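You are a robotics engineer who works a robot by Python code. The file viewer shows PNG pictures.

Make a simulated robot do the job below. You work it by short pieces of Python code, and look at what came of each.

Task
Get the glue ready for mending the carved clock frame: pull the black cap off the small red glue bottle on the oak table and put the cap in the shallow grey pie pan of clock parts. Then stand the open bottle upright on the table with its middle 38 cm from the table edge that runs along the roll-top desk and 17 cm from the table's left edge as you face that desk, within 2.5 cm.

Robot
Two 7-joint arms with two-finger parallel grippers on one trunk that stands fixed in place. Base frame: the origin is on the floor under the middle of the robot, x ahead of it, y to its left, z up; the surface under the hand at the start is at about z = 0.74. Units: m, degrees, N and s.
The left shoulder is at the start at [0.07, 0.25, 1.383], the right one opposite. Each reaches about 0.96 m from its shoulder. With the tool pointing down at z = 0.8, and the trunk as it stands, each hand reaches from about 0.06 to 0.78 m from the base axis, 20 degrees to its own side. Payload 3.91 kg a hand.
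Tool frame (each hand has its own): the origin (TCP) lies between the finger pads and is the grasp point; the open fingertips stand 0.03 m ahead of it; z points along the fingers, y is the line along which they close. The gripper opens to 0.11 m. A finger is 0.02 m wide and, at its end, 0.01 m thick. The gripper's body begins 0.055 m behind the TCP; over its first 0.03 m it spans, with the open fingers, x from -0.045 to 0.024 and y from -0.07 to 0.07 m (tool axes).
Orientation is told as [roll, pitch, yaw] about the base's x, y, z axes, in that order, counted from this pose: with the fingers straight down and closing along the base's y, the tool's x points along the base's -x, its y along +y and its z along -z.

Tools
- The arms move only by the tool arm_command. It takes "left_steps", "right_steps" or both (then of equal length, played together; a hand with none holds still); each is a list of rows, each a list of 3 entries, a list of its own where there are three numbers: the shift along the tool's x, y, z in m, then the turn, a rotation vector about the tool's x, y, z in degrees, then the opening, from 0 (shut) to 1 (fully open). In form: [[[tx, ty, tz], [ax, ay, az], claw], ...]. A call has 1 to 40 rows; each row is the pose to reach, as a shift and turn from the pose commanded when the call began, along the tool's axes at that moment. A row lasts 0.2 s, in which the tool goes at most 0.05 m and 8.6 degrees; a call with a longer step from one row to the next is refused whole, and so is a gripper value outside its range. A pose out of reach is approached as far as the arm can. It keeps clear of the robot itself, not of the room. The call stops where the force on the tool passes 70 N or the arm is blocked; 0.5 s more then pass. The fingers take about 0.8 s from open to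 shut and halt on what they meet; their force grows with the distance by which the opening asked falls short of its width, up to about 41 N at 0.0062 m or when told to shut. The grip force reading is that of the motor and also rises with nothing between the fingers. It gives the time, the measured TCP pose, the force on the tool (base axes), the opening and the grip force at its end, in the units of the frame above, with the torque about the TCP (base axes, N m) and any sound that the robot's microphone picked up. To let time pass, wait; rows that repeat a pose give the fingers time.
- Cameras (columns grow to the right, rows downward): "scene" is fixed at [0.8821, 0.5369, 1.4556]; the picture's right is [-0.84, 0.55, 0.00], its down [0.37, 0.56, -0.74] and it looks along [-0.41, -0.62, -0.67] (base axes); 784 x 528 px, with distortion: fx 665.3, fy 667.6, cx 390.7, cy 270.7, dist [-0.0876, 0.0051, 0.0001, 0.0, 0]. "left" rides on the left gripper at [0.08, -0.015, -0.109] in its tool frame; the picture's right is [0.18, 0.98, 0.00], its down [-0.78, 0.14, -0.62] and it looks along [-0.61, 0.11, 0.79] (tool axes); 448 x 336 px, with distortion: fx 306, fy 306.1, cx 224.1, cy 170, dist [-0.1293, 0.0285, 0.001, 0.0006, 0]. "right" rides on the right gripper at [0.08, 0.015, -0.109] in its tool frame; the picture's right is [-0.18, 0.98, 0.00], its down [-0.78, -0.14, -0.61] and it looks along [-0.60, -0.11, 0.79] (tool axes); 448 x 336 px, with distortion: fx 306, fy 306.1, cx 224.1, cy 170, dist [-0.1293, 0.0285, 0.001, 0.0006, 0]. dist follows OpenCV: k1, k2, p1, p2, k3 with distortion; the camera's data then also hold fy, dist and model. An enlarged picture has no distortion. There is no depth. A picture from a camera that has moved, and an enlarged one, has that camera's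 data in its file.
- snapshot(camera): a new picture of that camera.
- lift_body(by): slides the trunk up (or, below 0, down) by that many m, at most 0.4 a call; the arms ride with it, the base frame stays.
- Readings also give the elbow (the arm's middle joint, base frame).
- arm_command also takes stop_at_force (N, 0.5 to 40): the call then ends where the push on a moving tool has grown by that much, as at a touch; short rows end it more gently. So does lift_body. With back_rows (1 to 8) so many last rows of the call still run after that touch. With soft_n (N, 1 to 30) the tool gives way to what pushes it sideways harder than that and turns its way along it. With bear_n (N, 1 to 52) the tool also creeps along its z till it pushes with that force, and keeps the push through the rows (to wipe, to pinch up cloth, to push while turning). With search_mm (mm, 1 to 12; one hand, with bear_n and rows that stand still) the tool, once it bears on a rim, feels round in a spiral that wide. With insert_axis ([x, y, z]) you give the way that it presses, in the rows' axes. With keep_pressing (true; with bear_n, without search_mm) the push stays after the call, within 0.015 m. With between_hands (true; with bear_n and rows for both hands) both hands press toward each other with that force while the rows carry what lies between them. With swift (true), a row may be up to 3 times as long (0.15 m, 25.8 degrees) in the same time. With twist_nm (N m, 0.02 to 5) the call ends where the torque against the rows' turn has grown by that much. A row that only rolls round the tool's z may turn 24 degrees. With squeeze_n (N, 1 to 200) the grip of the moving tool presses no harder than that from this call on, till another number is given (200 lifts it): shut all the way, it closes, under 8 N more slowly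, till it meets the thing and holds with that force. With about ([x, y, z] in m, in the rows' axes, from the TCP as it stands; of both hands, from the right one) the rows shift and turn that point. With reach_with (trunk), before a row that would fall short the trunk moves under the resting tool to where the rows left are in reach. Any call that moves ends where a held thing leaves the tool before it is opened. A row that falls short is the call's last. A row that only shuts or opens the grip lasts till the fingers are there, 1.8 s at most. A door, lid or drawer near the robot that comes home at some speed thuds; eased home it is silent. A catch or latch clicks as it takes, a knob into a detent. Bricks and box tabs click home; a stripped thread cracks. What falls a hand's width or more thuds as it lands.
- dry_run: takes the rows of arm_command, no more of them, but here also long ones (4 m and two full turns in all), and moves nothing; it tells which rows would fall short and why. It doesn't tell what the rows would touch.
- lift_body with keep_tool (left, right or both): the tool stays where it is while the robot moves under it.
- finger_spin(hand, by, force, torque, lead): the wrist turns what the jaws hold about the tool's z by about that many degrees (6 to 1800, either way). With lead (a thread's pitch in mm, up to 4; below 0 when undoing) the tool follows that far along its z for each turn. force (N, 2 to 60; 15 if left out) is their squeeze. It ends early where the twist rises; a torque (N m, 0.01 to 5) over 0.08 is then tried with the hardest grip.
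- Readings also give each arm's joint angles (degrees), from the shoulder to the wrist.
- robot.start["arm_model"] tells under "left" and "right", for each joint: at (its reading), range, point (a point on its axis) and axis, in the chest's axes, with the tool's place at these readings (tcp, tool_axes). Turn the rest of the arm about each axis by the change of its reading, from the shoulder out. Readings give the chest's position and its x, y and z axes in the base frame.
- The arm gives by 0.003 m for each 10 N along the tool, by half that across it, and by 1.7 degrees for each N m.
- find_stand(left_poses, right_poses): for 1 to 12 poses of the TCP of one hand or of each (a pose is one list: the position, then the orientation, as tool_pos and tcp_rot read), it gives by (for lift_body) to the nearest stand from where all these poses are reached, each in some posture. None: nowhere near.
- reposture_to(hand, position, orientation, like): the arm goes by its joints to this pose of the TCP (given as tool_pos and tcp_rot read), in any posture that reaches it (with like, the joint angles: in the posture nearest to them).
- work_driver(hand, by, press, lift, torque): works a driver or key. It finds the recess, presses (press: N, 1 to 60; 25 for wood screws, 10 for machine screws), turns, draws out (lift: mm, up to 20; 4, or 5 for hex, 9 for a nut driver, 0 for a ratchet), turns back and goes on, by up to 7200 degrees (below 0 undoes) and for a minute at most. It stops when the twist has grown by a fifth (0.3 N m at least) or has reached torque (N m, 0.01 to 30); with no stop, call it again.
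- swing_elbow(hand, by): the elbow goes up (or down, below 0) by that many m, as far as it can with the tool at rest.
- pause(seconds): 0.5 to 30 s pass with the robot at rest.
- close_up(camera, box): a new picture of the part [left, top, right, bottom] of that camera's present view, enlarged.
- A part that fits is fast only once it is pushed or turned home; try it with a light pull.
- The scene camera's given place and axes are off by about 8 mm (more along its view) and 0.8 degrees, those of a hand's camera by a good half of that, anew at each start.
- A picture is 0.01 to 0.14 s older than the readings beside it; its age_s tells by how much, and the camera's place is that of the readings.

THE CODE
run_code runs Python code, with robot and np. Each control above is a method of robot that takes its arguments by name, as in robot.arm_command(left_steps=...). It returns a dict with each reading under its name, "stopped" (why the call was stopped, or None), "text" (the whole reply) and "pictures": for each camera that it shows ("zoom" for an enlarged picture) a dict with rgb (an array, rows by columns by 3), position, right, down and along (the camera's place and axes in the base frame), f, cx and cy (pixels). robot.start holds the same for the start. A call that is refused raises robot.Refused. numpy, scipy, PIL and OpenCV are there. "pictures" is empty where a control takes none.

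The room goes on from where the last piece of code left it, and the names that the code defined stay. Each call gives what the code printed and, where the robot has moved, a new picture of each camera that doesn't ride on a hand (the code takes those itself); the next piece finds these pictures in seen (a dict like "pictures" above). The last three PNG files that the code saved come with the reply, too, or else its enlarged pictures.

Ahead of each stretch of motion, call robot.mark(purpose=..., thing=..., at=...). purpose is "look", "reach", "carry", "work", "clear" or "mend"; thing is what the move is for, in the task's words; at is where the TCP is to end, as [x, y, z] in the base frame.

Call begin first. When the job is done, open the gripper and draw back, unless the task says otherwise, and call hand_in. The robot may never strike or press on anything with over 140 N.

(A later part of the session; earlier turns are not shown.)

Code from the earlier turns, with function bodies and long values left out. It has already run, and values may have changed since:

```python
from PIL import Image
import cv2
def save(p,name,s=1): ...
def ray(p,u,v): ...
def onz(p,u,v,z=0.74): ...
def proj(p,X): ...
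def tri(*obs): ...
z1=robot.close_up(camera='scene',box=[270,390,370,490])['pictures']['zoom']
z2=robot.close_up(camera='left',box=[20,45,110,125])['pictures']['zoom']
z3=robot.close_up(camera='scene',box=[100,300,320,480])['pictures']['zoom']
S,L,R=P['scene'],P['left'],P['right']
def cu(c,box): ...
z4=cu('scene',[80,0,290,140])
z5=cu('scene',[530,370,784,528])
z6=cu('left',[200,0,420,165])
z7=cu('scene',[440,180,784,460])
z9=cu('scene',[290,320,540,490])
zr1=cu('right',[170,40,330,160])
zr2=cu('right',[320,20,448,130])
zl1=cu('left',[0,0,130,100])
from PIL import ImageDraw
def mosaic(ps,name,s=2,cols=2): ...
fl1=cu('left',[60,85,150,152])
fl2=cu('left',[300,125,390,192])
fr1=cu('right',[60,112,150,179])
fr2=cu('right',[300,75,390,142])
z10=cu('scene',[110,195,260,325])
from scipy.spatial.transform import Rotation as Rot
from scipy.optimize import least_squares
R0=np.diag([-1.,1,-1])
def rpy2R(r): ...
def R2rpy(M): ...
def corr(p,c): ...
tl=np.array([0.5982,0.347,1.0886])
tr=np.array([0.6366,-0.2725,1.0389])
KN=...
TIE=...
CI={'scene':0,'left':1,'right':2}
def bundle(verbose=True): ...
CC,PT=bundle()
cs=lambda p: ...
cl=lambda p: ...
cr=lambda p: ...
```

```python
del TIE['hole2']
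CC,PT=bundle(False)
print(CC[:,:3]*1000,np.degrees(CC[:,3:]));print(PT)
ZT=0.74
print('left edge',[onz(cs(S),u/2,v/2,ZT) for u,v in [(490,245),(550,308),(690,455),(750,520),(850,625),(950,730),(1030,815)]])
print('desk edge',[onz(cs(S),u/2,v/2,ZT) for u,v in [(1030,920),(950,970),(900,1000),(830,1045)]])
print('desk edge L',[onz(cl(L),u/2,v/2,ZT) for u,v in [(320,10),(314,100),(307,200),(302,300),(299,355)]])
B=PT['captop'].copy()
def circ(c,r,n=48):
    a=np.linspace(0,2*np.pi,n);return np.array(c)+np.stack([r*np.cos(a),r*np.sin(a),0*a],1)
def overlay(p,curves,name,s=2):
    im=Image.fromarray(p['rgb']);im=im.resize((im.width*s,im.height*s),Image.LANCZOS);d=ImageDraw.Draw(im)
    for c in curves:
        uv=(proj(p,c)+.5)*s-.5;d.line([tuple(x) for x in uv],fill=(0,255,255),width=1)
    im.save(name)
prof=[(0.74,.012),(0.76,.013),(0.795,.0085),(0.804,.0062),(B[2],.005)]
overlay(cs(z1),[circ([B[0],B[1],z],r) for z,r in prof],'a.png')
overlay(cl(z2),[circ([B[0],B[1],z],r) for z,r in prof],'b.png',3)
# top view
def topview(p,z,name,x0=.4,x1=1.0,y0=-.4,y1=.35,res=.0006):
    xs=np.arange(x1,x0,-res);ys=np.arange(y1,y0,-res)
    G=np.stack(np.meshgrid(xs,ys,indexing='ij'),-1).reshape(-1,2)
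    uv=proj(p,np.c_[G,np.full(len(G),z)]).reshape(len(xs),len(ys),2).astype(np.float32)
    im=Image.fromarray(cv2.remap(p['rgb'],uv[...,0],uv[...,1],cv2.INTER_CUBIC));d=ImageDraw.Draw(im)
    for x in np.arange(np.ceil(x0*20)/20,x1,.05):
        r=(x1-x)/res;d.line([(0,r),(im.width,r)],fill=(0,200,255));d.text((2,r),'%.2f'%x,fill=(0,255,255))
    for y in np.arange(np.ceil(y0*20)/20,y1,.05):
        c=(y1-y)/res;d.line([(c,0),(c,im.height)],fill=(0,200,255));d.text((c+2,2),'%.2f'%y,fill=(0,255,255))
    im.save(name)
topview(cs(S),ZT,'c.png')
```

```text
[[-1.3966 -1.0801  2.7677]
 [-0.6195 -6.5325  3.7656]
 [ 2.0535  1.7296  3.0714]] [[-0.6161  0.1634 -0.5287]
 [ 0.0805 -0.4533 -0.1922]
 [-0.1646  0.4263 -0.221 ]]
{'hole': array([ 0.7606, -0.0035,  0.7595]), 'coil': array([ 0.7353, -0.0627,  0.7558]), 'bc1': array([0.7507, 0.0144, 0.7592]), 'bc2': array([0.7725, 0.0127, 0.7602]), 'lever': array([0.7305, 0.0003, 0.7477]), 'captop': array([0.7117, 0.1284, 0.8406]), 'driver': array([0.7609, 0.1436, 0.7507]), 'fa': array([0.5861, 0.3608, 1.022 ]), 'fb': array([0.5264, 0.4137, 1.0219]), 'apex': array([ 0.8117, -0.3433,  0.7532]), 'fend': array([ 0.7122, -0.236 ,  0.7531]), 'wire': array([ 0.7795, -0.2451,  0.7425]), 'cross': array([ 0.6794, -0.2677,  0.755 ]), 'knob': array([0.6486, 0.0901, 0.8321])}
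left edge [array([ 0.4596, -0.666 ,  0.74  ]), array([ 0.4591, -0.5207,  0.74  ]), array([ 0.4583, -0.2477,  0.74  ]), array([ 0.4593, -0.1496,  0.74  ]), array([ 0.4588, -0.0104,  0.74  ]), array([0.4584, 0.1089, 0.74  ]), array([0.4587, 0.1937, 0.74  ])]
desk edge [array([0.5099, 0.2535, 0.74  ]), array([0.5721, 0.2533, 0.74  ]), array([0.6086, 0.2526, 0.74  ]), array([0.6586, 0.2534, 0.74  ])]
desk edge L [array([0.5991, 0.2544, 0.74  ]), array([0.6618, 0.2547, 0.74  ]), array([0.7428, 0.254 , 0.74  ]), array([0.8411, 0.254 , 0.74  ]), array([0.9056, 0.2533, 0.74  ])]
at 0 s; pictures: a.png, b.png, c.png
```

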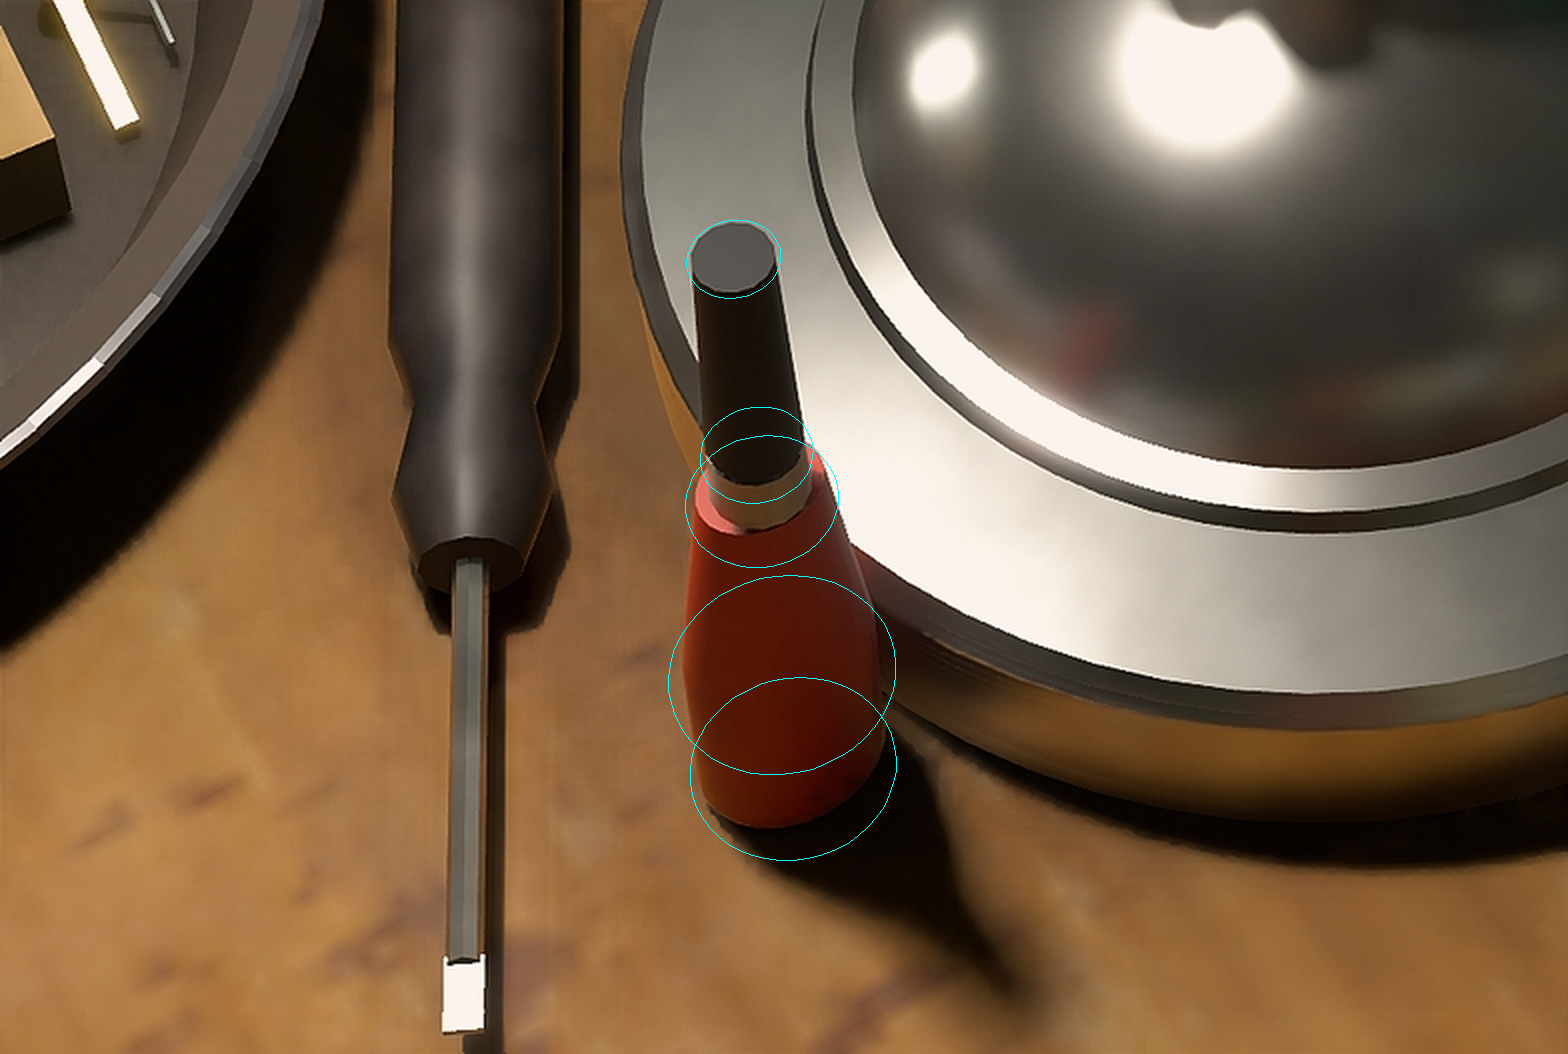

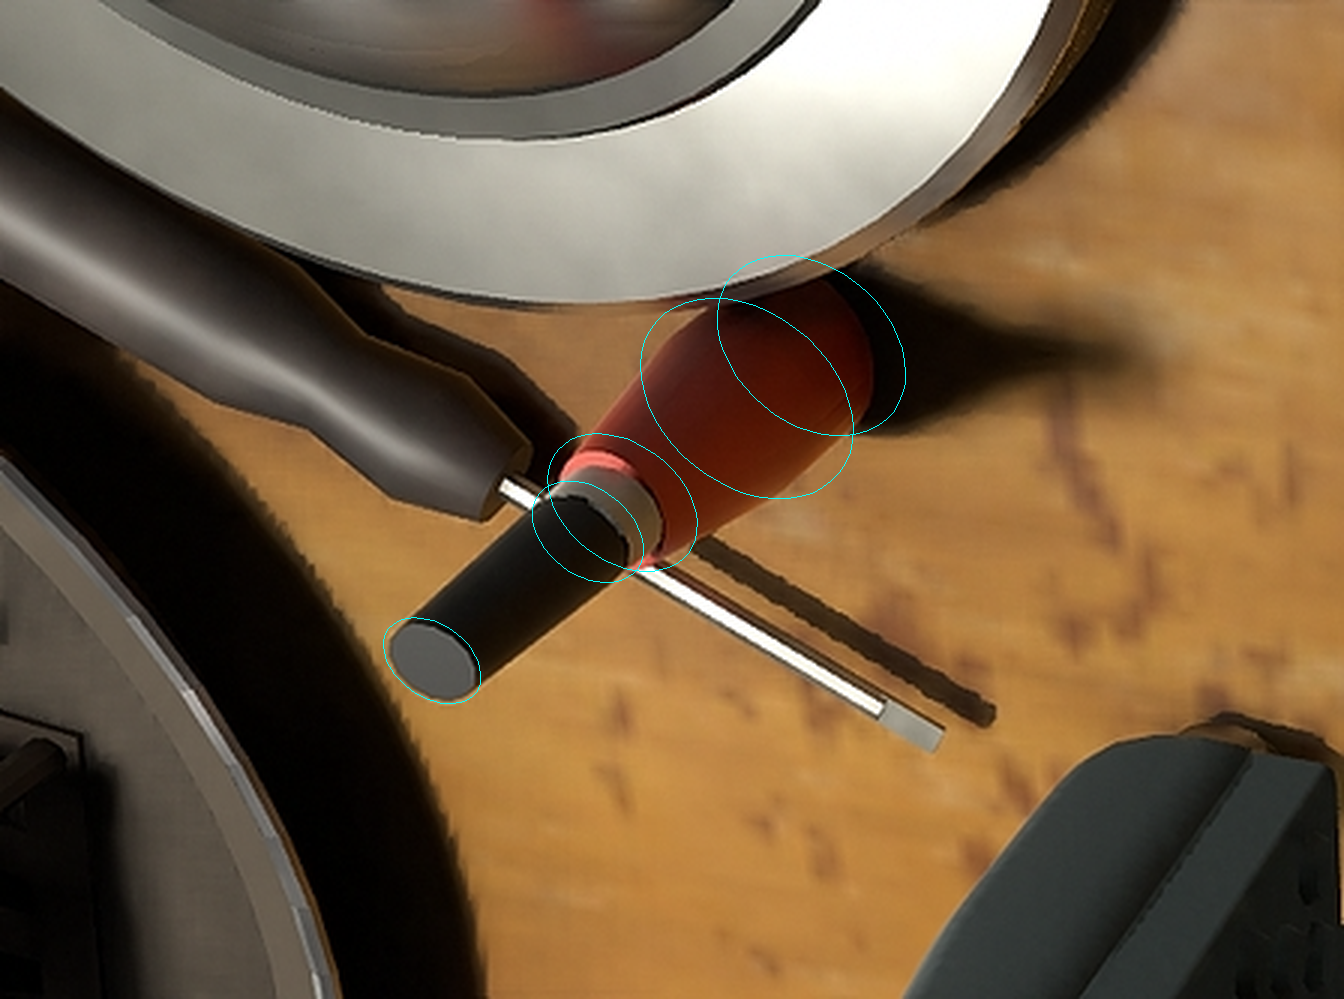

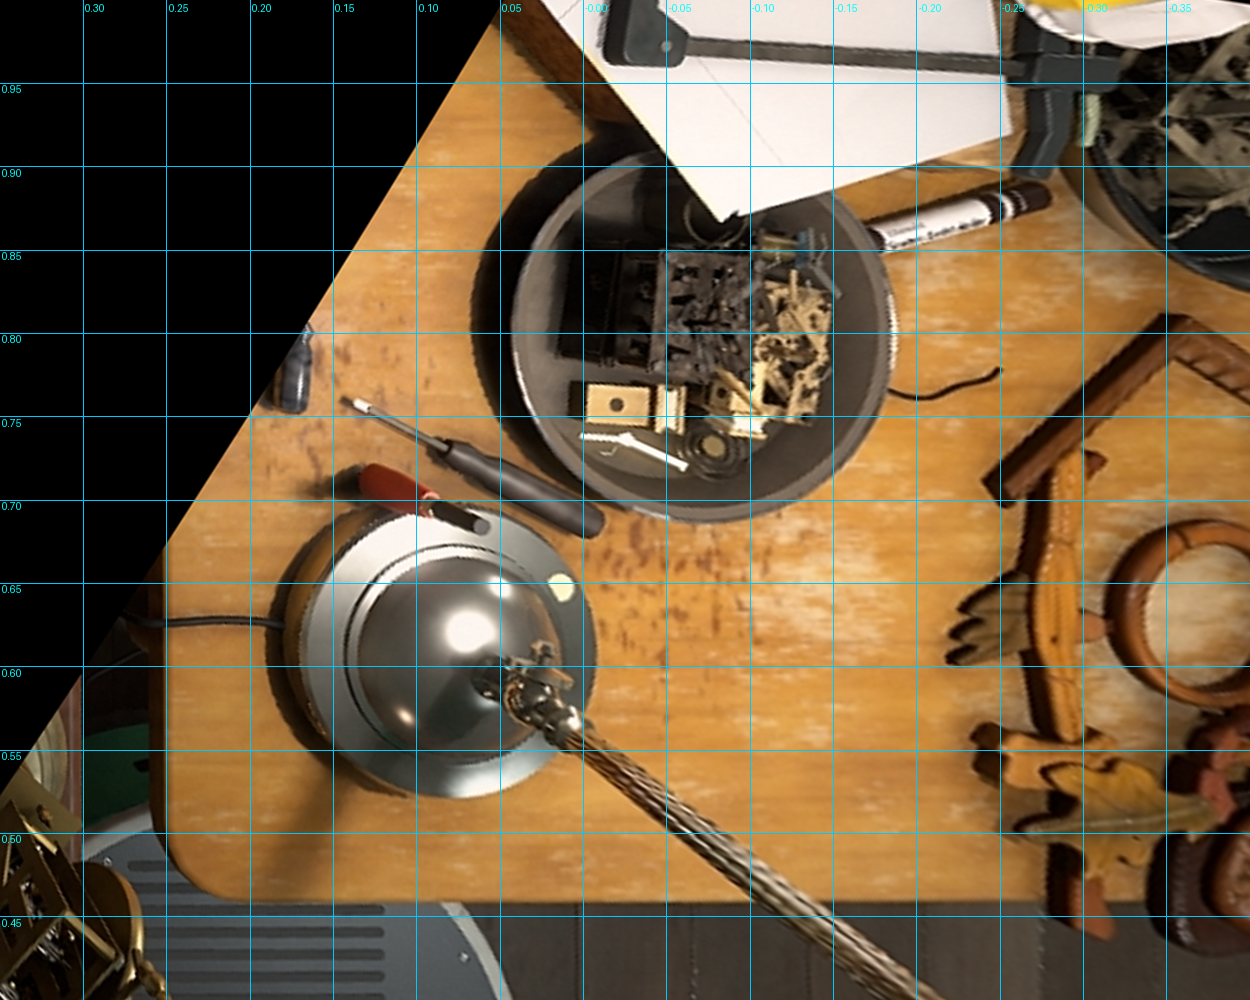

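```python
za=cu('scene',[340,300,420,380]);zb=cu('scene',[375,30,455,110]);zc=cu('scene',[245,0,325,50])
save(za,'a.png');save(zb,'b.png');save(zc,'c.png')
print(za['f'],zb['f'],zc['f'])
# shade rim: fit circle with tilt at unit distance
pts=[(59,187),(65,237),(97,281),(155,311),(235,325),(330,326),(425,313),(512,290),(585,256),(633,214),(648,170)]
rs=np.array([ray(cs(z4),u,v)[1] for u,v in pts]);o=cs(S)['position']
for z in (1.15,1.18,1.2,1.22,1.25):
    Q=o+rs*((z-o[2])/rs[:,2])[:,None]
    s=least_squares(lambda c:np.linalg.norm(Q[:,:2]-c[:2],axis=1)-c[2],[.73,-.03,.07]);print(z,s.x,np.abs(s.fun).max())
sh=onz(cl(z2),385,119);print('cap shadow',sh,onz(cs(z1),512,500))
for z in (1.15,1.2,1.25,1.3):print(sh+(B-sh)*(z-.74)/(B[2]-.74))
sh=onz(cl(z2),331,239);D=PT['driver'];print(sh,D)
print('pole shadow',onz(cs(z9),500,286),onz(cs(z9),660,265))
```

```text
4379.1 4281.2 6349.4
1.15 [ 618.6007 1178.1469 1330.4485] 0.057791703813336426
1.18 [ 0.7206 -0.0985  0.0782] 0.0030688679659328227
1.2 [ 0.7323 -0.0524  0.0725] 0.0028453139088097656
1.22 [ 0.744  -0.0064  0.0668] 0.002621761498684011
1.25 [0.7617 0.0627 0.0582] 0.002286428329661694
cap shadow [0.7049 0.1735 0.74  ] [0.7039 0.1687 0.74  ]
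[ 0.7327 -0.01    1.15  ]
[ 0.7361 -0.0324  1.2   ]
[ 0.7395 -0.0548  1.25  ]
[ 0.7428 -0.0771  1.3   ]
[0.762  0.1471 0.74  ] [0.7609 0.1436 0.7507]
pole shadow [0.5349 0.1549 0.74  ] [0.4711 0.1832 0.74  ]
at 0 s; pictures: a.png, b.png, c.png
```

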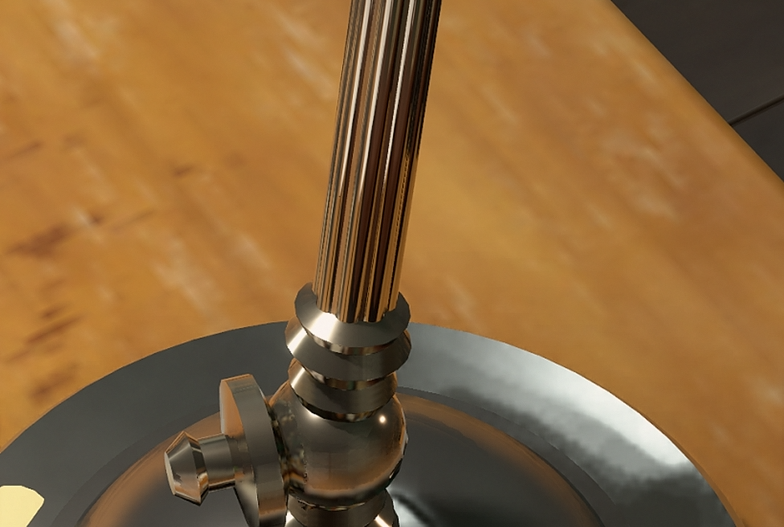

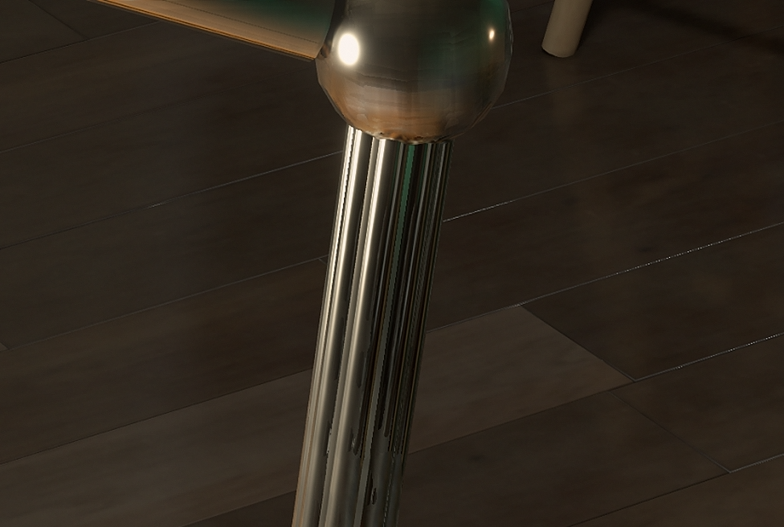

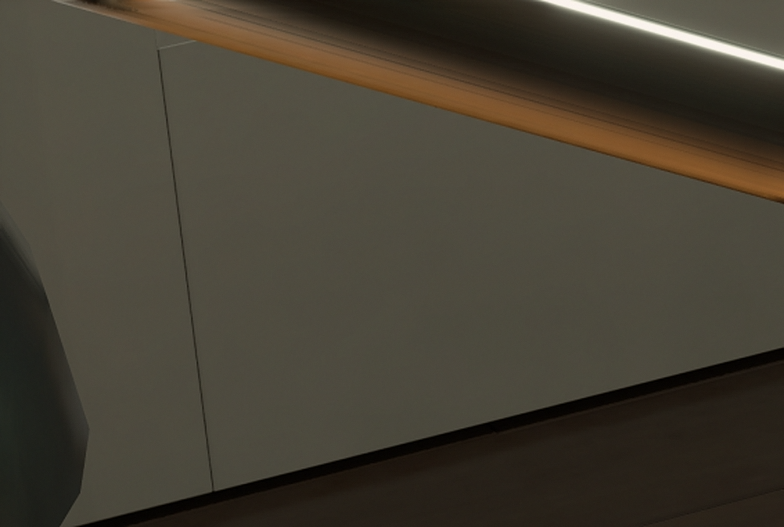

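```python
AM=robot.start['arm_model']
def fk(h,q,chest=None):
    m=AM[h];Rm=np.eye(3);t=np.zeros(3);pts=[]
    for i in range(7):
        p=np.array(m['point'][i]);a=np.array(m['axis'][i]);a=a/np.linalg.norm(a)
        pts.append(Rm@p+t)
        Ri=cv2.Rodrigues(a*np.radians(q[i]-m['at'][i]))[0]
        t=t+Rm@(p-Ri@p);Rm=Rm@Ri
    cp=np.array(robot.start['chest position'] if chest is None else chest);CA=np.array(robot.start['chest axes']).T
    return CA@(Rm@np.array(m['tcp'])+t)+cp, CA@Rm@np.array(m['tool_axes']).T, np.array(pts)@CA.T+cp
print(fk('left',AM['left']['at']))
def boxes(h,w):
    s=-1 if h=='left' else 1
    b=[([-.01,w/2,.005],[.01,w/2+.01,.03]),([-.01,-w/2-.01,.005],[.01,-w/2,.03]),
       ([-.012,w/2,-.055],[.012,w/2+.016,.005]),([-.012,-w/2-.016,-.055],[.012,-w/2,.005]),
       ([-.024,-.07,-.085],[.024,.07,-.055]),([-.047,-.022,-.115],[0,.022,-.06]),
       ([-.032,-.068,-.125],[.032,.068,-.08]),([-.042,-.042,-.16],[.042,.042,-.12]),
       ([.03,s*.015-.028,-.145],[.108,s*.015+.028,-.09])]
    return [(np.array(a),np.array(c)) for a,c in b]
def boxedges(lo,hi):
    c=np.array([[x,y,z] for x in (lo[0],hi[0]) for y in (lo[1],hi[1]) for z in (lo[2],hi[2])])
    return [c[[i,j]] for i in range(8) for j in range(i) if bin(i^j).count('1')==1]
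cur=[e@R0.T+tl for lo,hi in boxes('left',.11) for e in boxedges(lo,hi)]
pts=fk('left',AM['left']['at'])[2];cur.append(pts[3:])
Sc=cs(S);a=np.linspace(0,2*np.pi,40)
cur.append(pts[5]+.055*(np.outer(np.cos(a),Sc['right'])+np.outer(np.sin(a),Sc['down'])))
o,r=ray(cs(zb),414,45);TOP=o+r*.607/(r@Sc['along']);print('pole top',TOP)
BALL=tri((cs(za),340,440),(cl(zl1),55,60));print('ball',BALL)
cur+= [np.array([BALL[0],TOP]),circ([.62,.097,.765],.085),circ([.733,-.05,1.2],.073),circ([.803,-.045,.772],.109)]
overlay(Sc,cur,'a.png')
print(robot.dry_run(left_steps=[[[-.05,0,0],[0,0,30],1]]))
zd=cu('scene',[295,405,345,475]);ze=cu('left',[35,58,90,105])
def bright(p,g=.6):
    q=dict(p);q['rgb']=(255*(p['rgb']/255.)**g).astype(np.uint8);return q
def ell(c,a,b,az,n=48):
    t=np.linspace(0,2*np.pi,n);return np.array(c)+Rot.from_euler('z',az,degrees=True).apply(np.stack([a*np.cos(t),b*np.sin(t),0*t],1))
pr=[(.74,.0112,.0078),(.763,.0122,.0085),(.797,.0086,.006),(.806,.0058,.0058)]
overlay(bright(cs(zd)),[ell([B[0],B[1],z],a,b,0) for z,a,b in pr],'b.png')
overlay(bright(cl(ze)),[ell([B[0],B[1],z],a,b,0) for z,a,b in pr],'c.png',3)
```

```text
(array([0.5958, 0.3459, 1.0908]), array([[-1.    , -0.0006,  0.0036],
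       [-0.0006,  1.    ,  0.0002],
       [-0.0036,  0.0002, -1.    ]]), array([[0.0705, 0.1734, 1.3838],
       [0.0705, 0.249 , 1.3838],
       [0.1289, 0.3271, 1.3139],
       [0.2827, 0.5015, 1.1567],
       [0.3906, 0.4599, 1.189 ],
       [0.5952, 0.3458, 1.2808],
       [0.5954, 0.3459, 1.2258]]))
pole top [0.535  0.0524 1.2027]
ball (array([0.6178, 0.0978, 0.8299]), [0.0002, 0.0002])
{'stopped': None, 'text': 'every row is in reach', 'every row is in reach': '', 'pictures': {}}
at 0 s; pictures: scene, a.png, b.png, c.png
```

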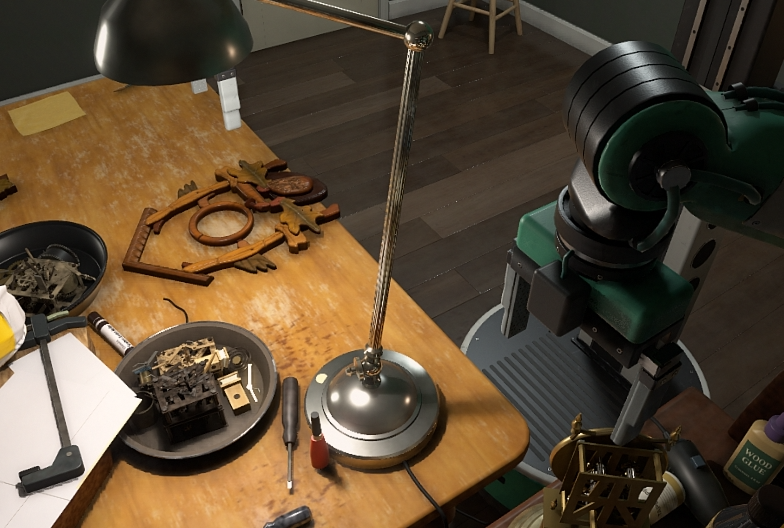

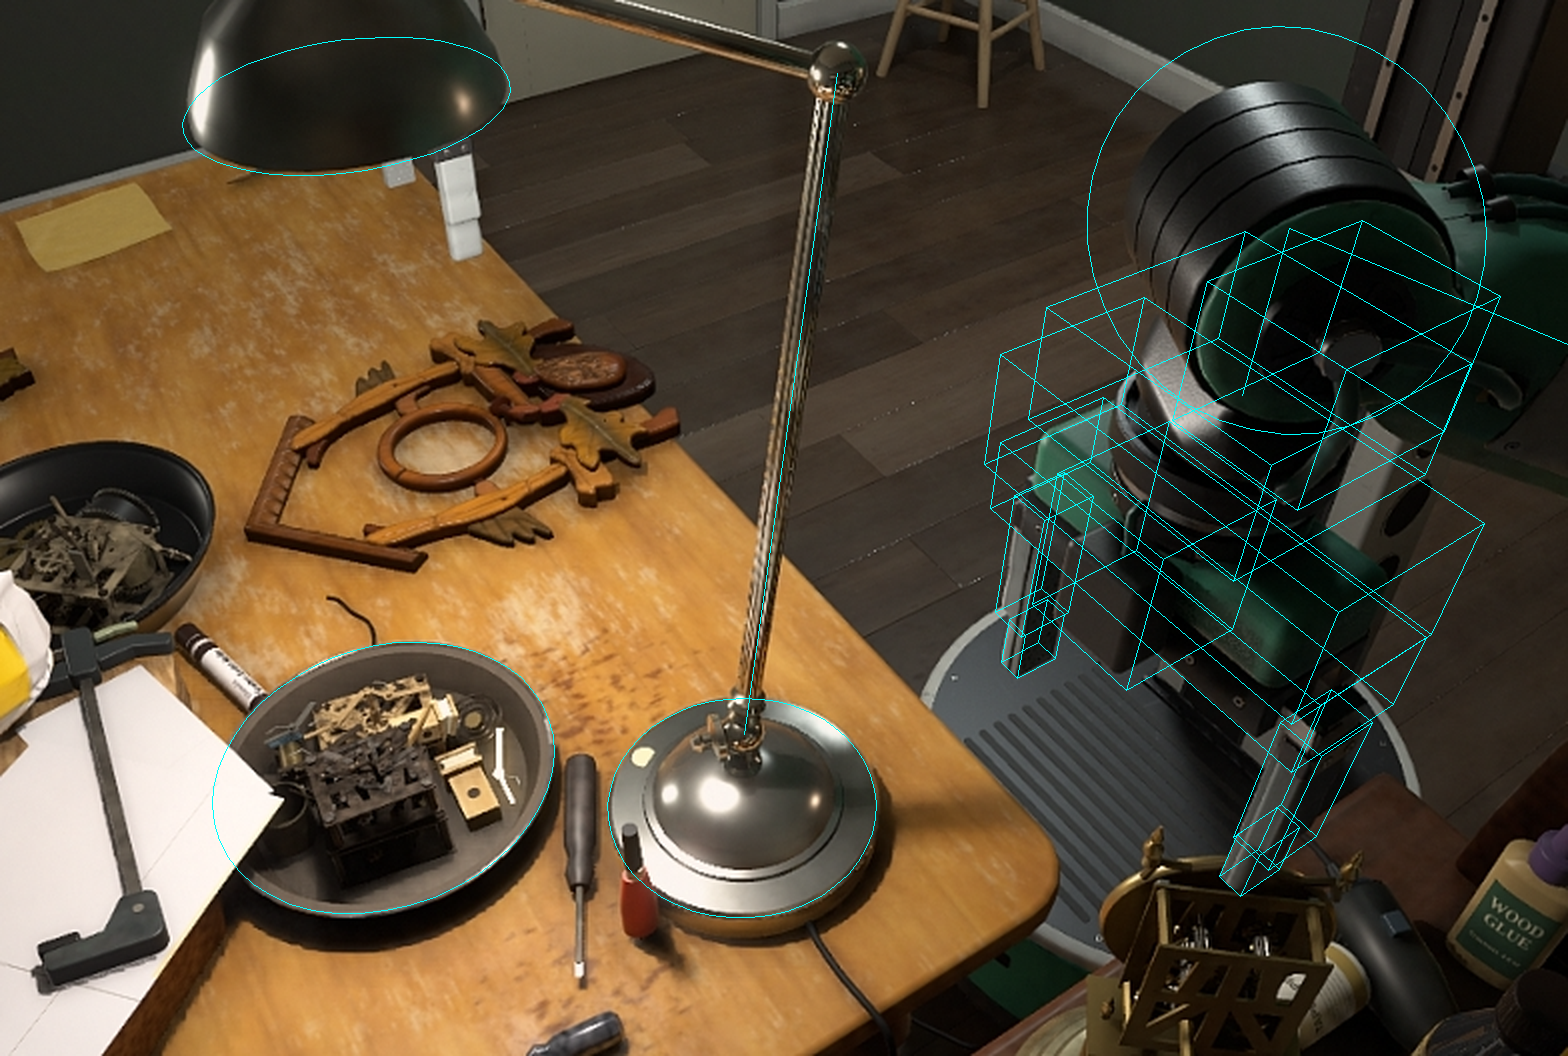

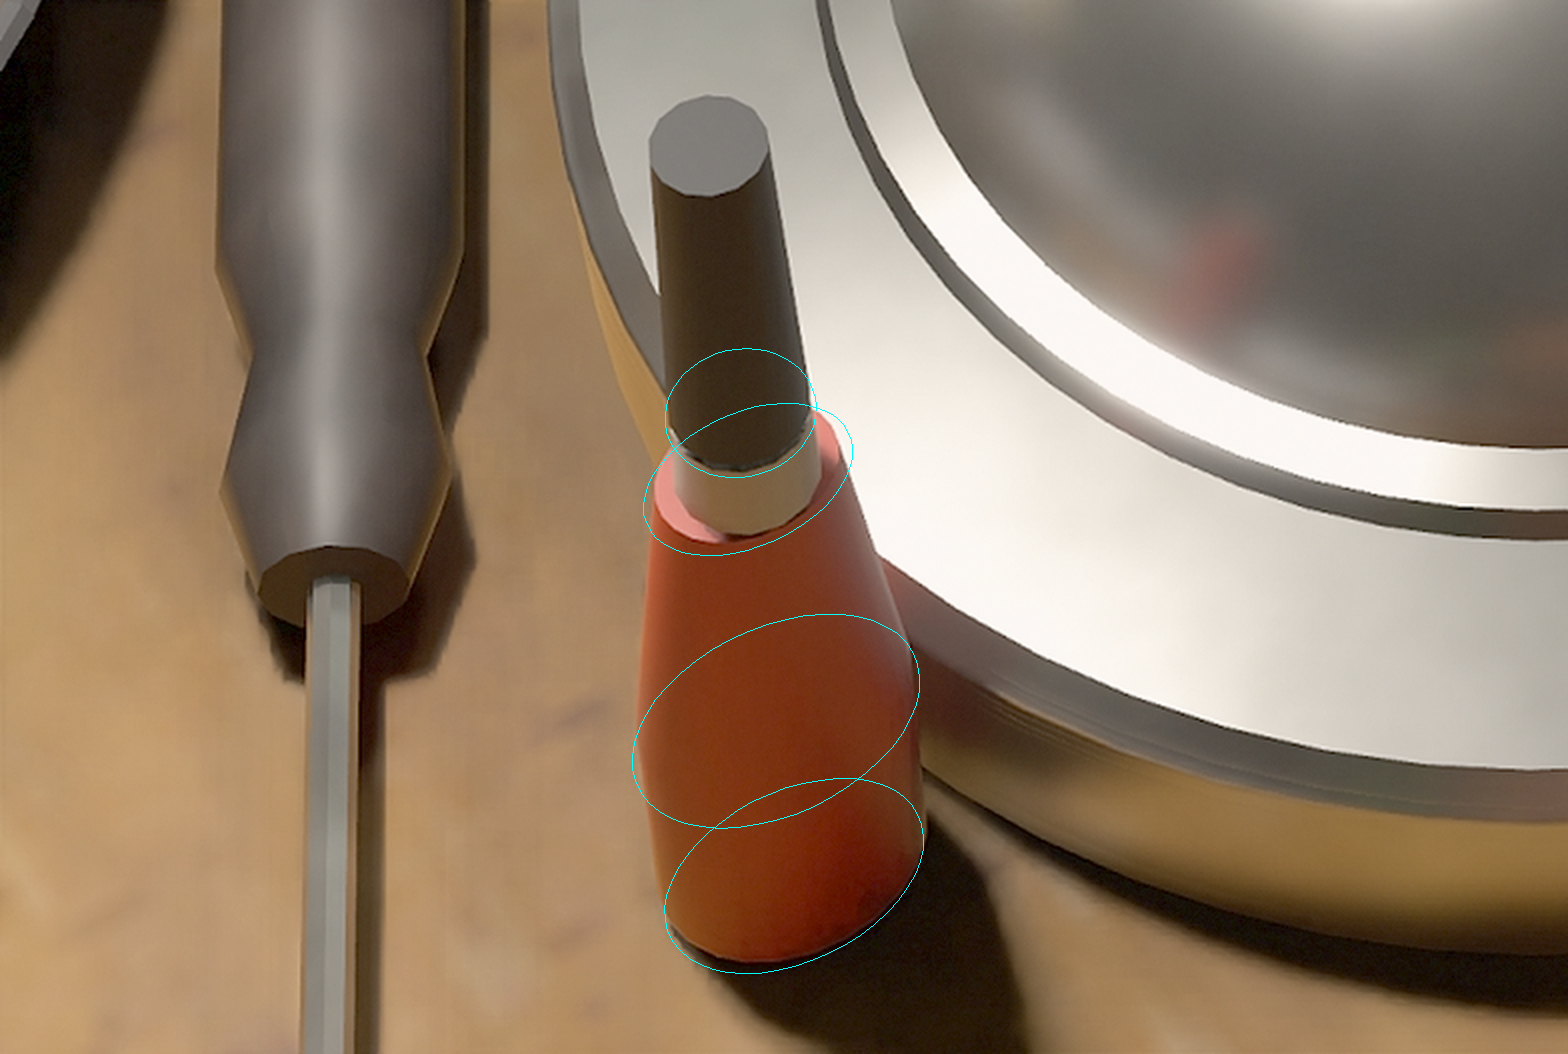

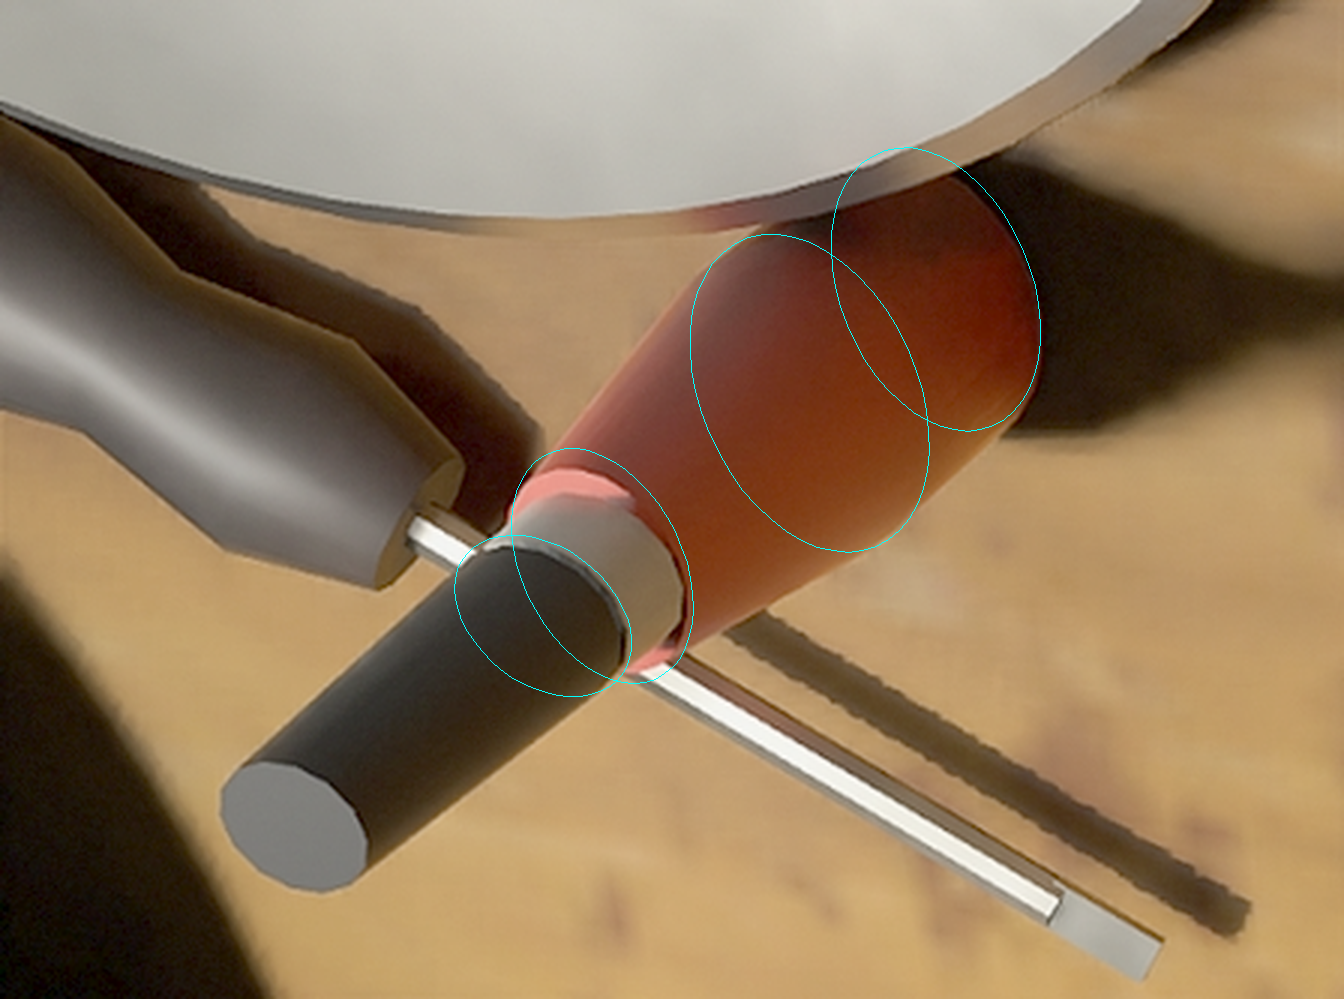

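```python
zf=cu('scene',[125,360,285,465]);save(bright(zf,.5),'a.png',2)
zg=cu('left',[0,65,100,215]);save(bright(zg,.5),'b.png',3)
zh=cu('right',[270,90,448,220]);save(bright(zh,.6),'c.png',3)
```

```text
at 0 s; pictures: a.png, b.png, c.png
```

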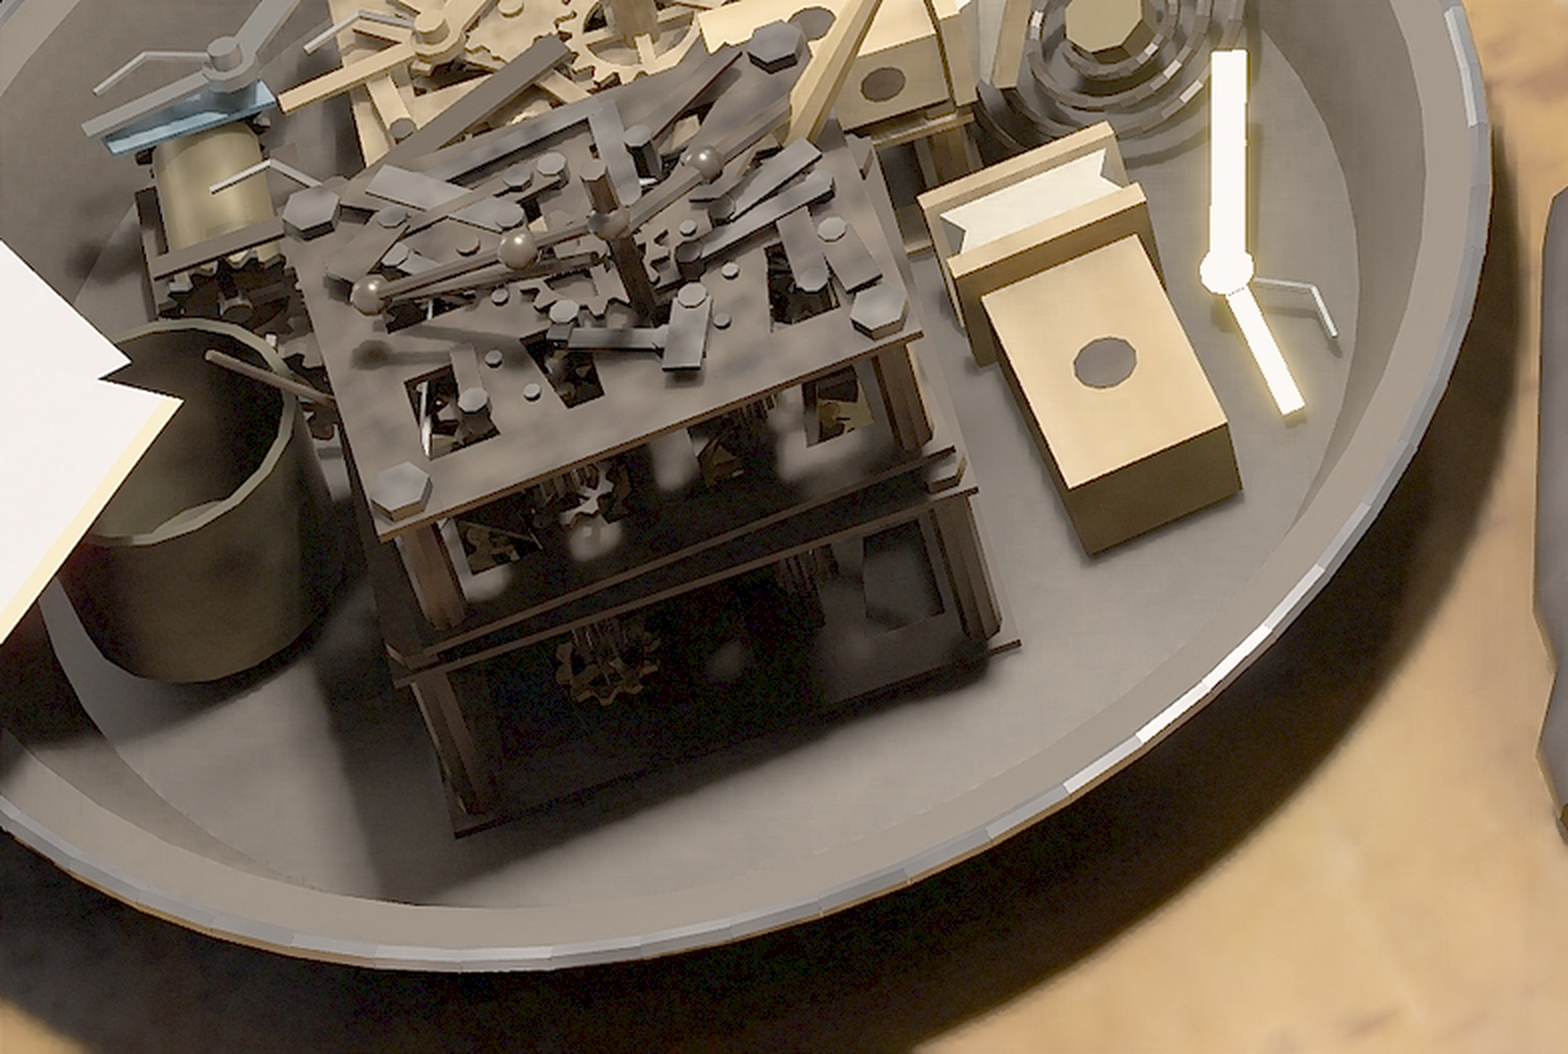

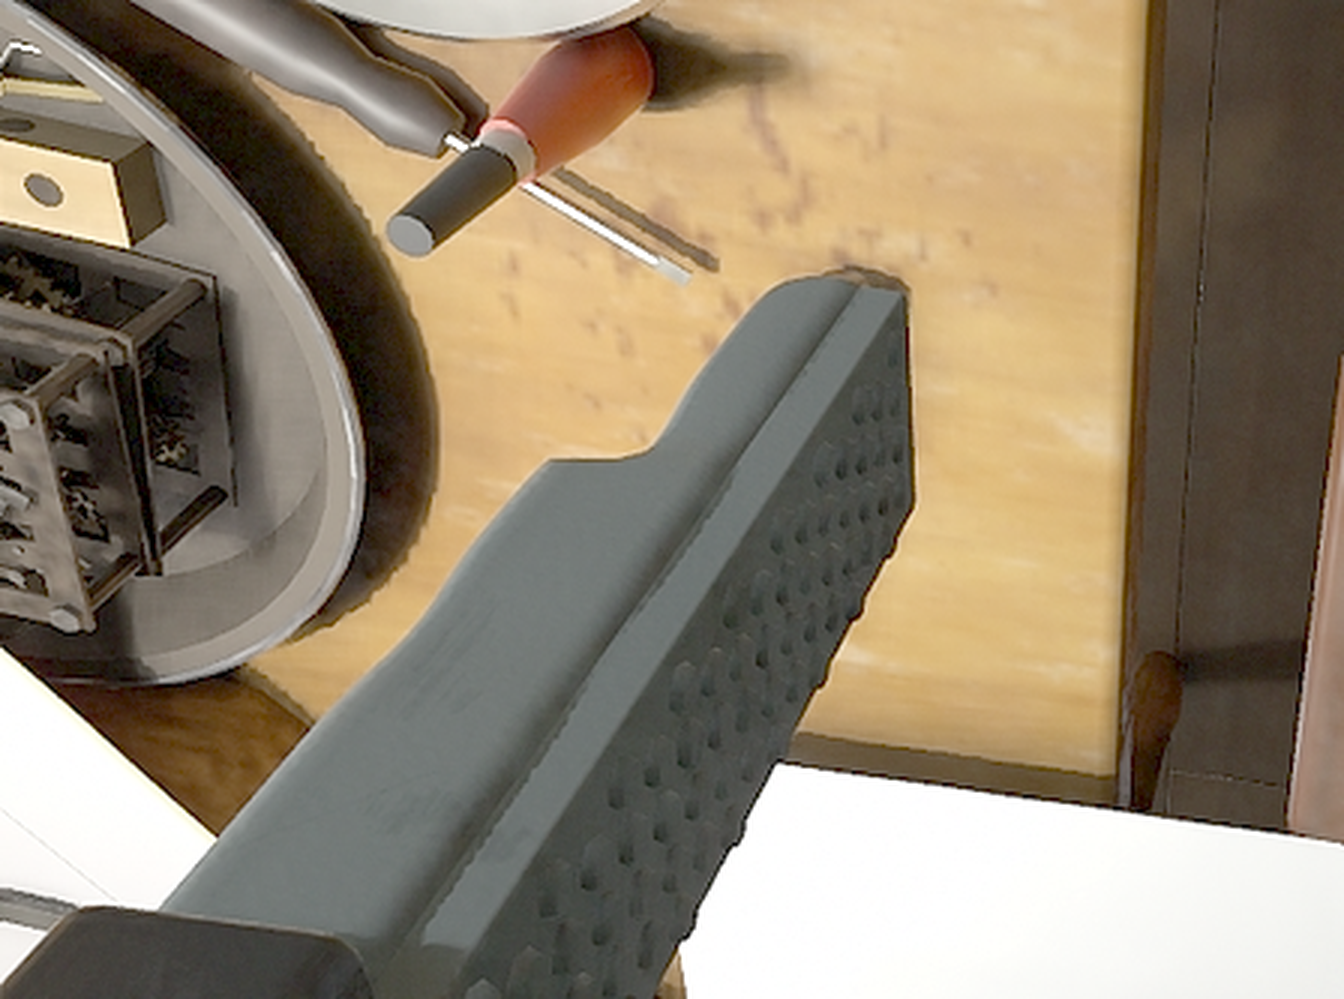

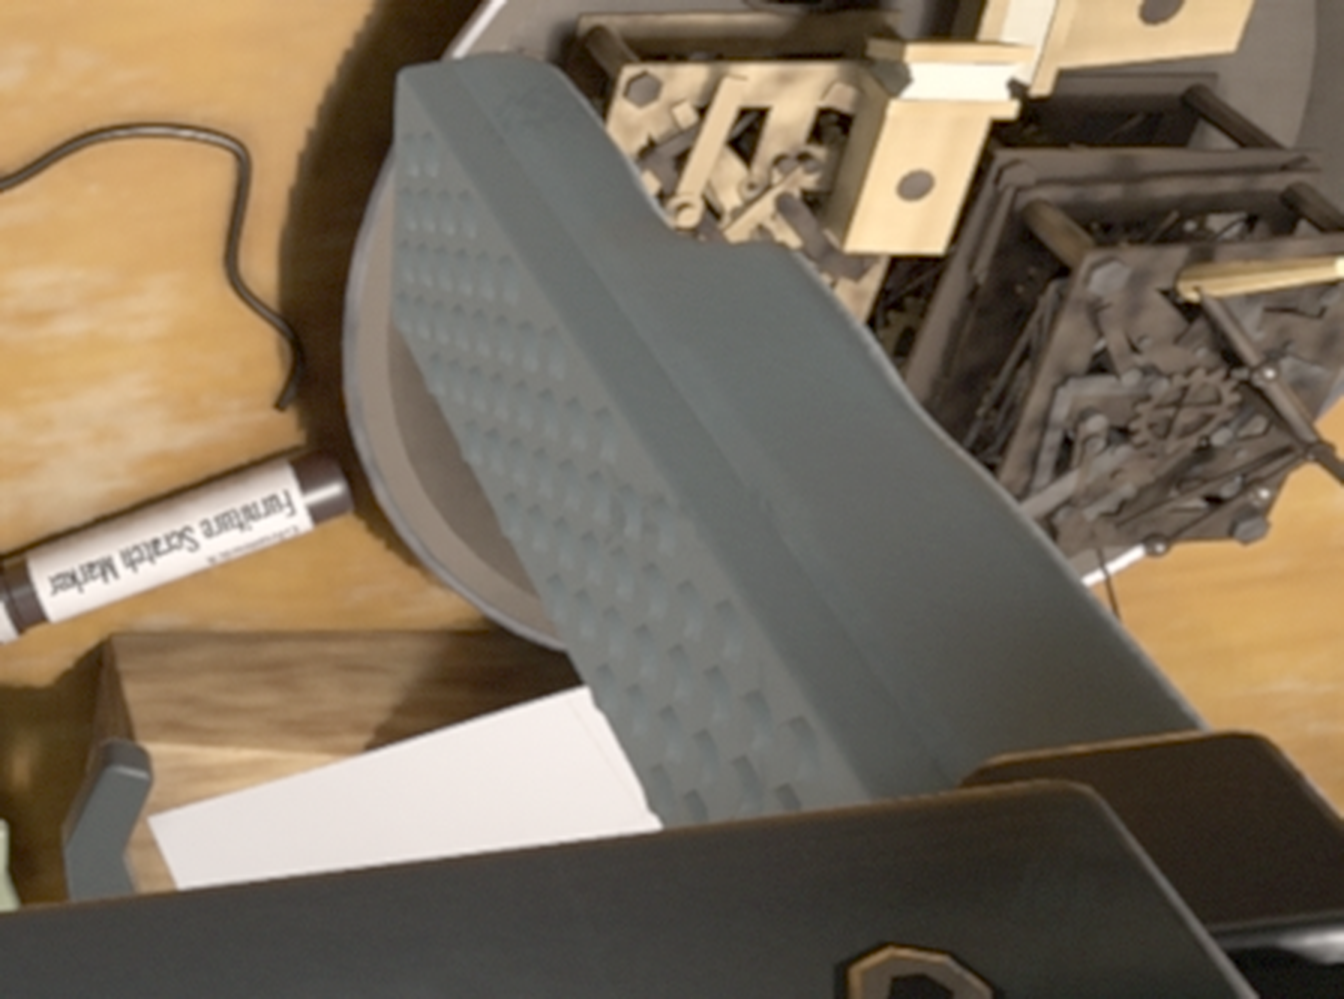

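```python
f,g,h=cs(zf),cl(zg),cr(zh)
print('mv bottom corner',tri((f,1021/2,646/2),(g,216/3,276/3),(h,1216/3,76/3)))
print('mv bottom corner2',tri((f,455/2,835/2),(g,238/3,507/3)))
print('mv top corner',tri((f,921/2,332/2),(g,38/3,397/3)))
print('mv top corner2',tri((f,379/2,538/2),(g,92/3,632/3)))
print('bellows bottom',tri((f,1092/2,556/2),(g,166/3,220/3)))
print('paper',tri((cs(S),141/2,664/2),(h,148/3,817/3)))
print('floor edge',[onz(f,u/2,v/2,.744) for u,v in [(1265,35),(1340,200),(1358,300),(1330,440),(50,640),(130,790),(220,865)]])
Q=np.array([onz(f,u/2,v/2,.744) for u,v in [(1265,35),(1340,200),(1358,300),(1330,440),(50,640),(130,790),(220,865)]]+[onz(cr(zr2),u/2,v/2,.744) for u,v in [(560,224),(700,255),(785,350),(793,450)]])
s=least_squares(lambda c:np.linalg.norm(Q[:,:2]-c[:2],axis=1)-c[2],[.8,-.04,.09]);print('floor',s.x,s.fun)
obs=[(f,u/2,v/2) for u,v in [(1460,8),(1492,170),(1450,370),(1325,572),(1140,745),(910,880),(640,960),(380,968),(140,910)]]+[(g,u/3,v/3) for u,v in [(60,30),(200,165),(325,335),(367,480),(325,605),(190,682)]]+[(cr(zr2),u/2,v/2) for u,v in [(130,447),(230,338),(400,226),(600,162),(800,188)]]
s=least_squares(lambda c:[np.linalg.norm(onz(p,u,v,c[3])[:2]-c[:2])-c[2] for p,u,v in obs],[.8,-.04,.11,.77]);print('rim',s.x,np.abs(s.fun).max())
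print('lever end',onz(f,1295/2,412/2,.746),'paper corner',onz(f,183/2,400/2,.85))
print('jar top',onz(cl(L),495/2,257/2,.85),'white sheet',onz(cl(L),420/2,392/2,.8),onz(cl(L),190/2,360/2,.8))
print('wood glue',onz(cs(z5),660,345,.78),onz(cs(z5),740,440,.95))
```

```text
mv bottom corner (array([0.7859, 0.0211, 0.7444]), [0.0004, 0.0001, 0.0004])
mv bottom corner2 (array([0.8582, 0.0096, 0.7454]), [0.0, 0.0])
mv top corner (array([0.7866, 0.0176, 0.8087]), [0.0, 0.0])
mv top corner2 (array([0.854 , 0.0117, 0.8103]), [0.0005, 0.0005])
bellows bottom (array([0.772 , 0.0128, 0.7443]), [0.0003, 0.0003])
paper (array([ 0.9167, -0.2054,  0.7857]), [0.0002, 0.0002])
floor edge [array([ 0.715 , -0.0572,  0.744 ]), array([ 0.7186, -0.0239,  0.744 ]), array([ 0.7239, -0.0066,  0.744 ]), array([0.7372, 0.0129, 0.744 ]), array([ 0.893 , -0.0491,  0.744 ]), array([ 0.8912, -0.0206,  0.744 ]), array([ 0.8849, -0.0034,  0.744 ])]
floor [ 0.8046 -0.0471  0.0899] [ 0.0002 -0.0009  0.0003  0.0003 -0.0015  0.0006  0.0015  0.0005  0.0005
  0.0001 -0.0014]
rim [ 0.8044 -0.047   0.1106  0.7689] 0.002078986505768543
lever end [0.7397 0.0076 0.746 ] paper corner [0.8685 0.0134 0.85  ]
jar top [0.7062 0.3933 0.85  ] white sheet [0.8759 0.3688 0.8   ] [0.8771 0.1707 0.8   ]
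wood glue [0.3195 0.4381 0.78  ] [0.4683 0.4923 0.95  ]
at 0 s; pictures: none, as the robot has not moved
```

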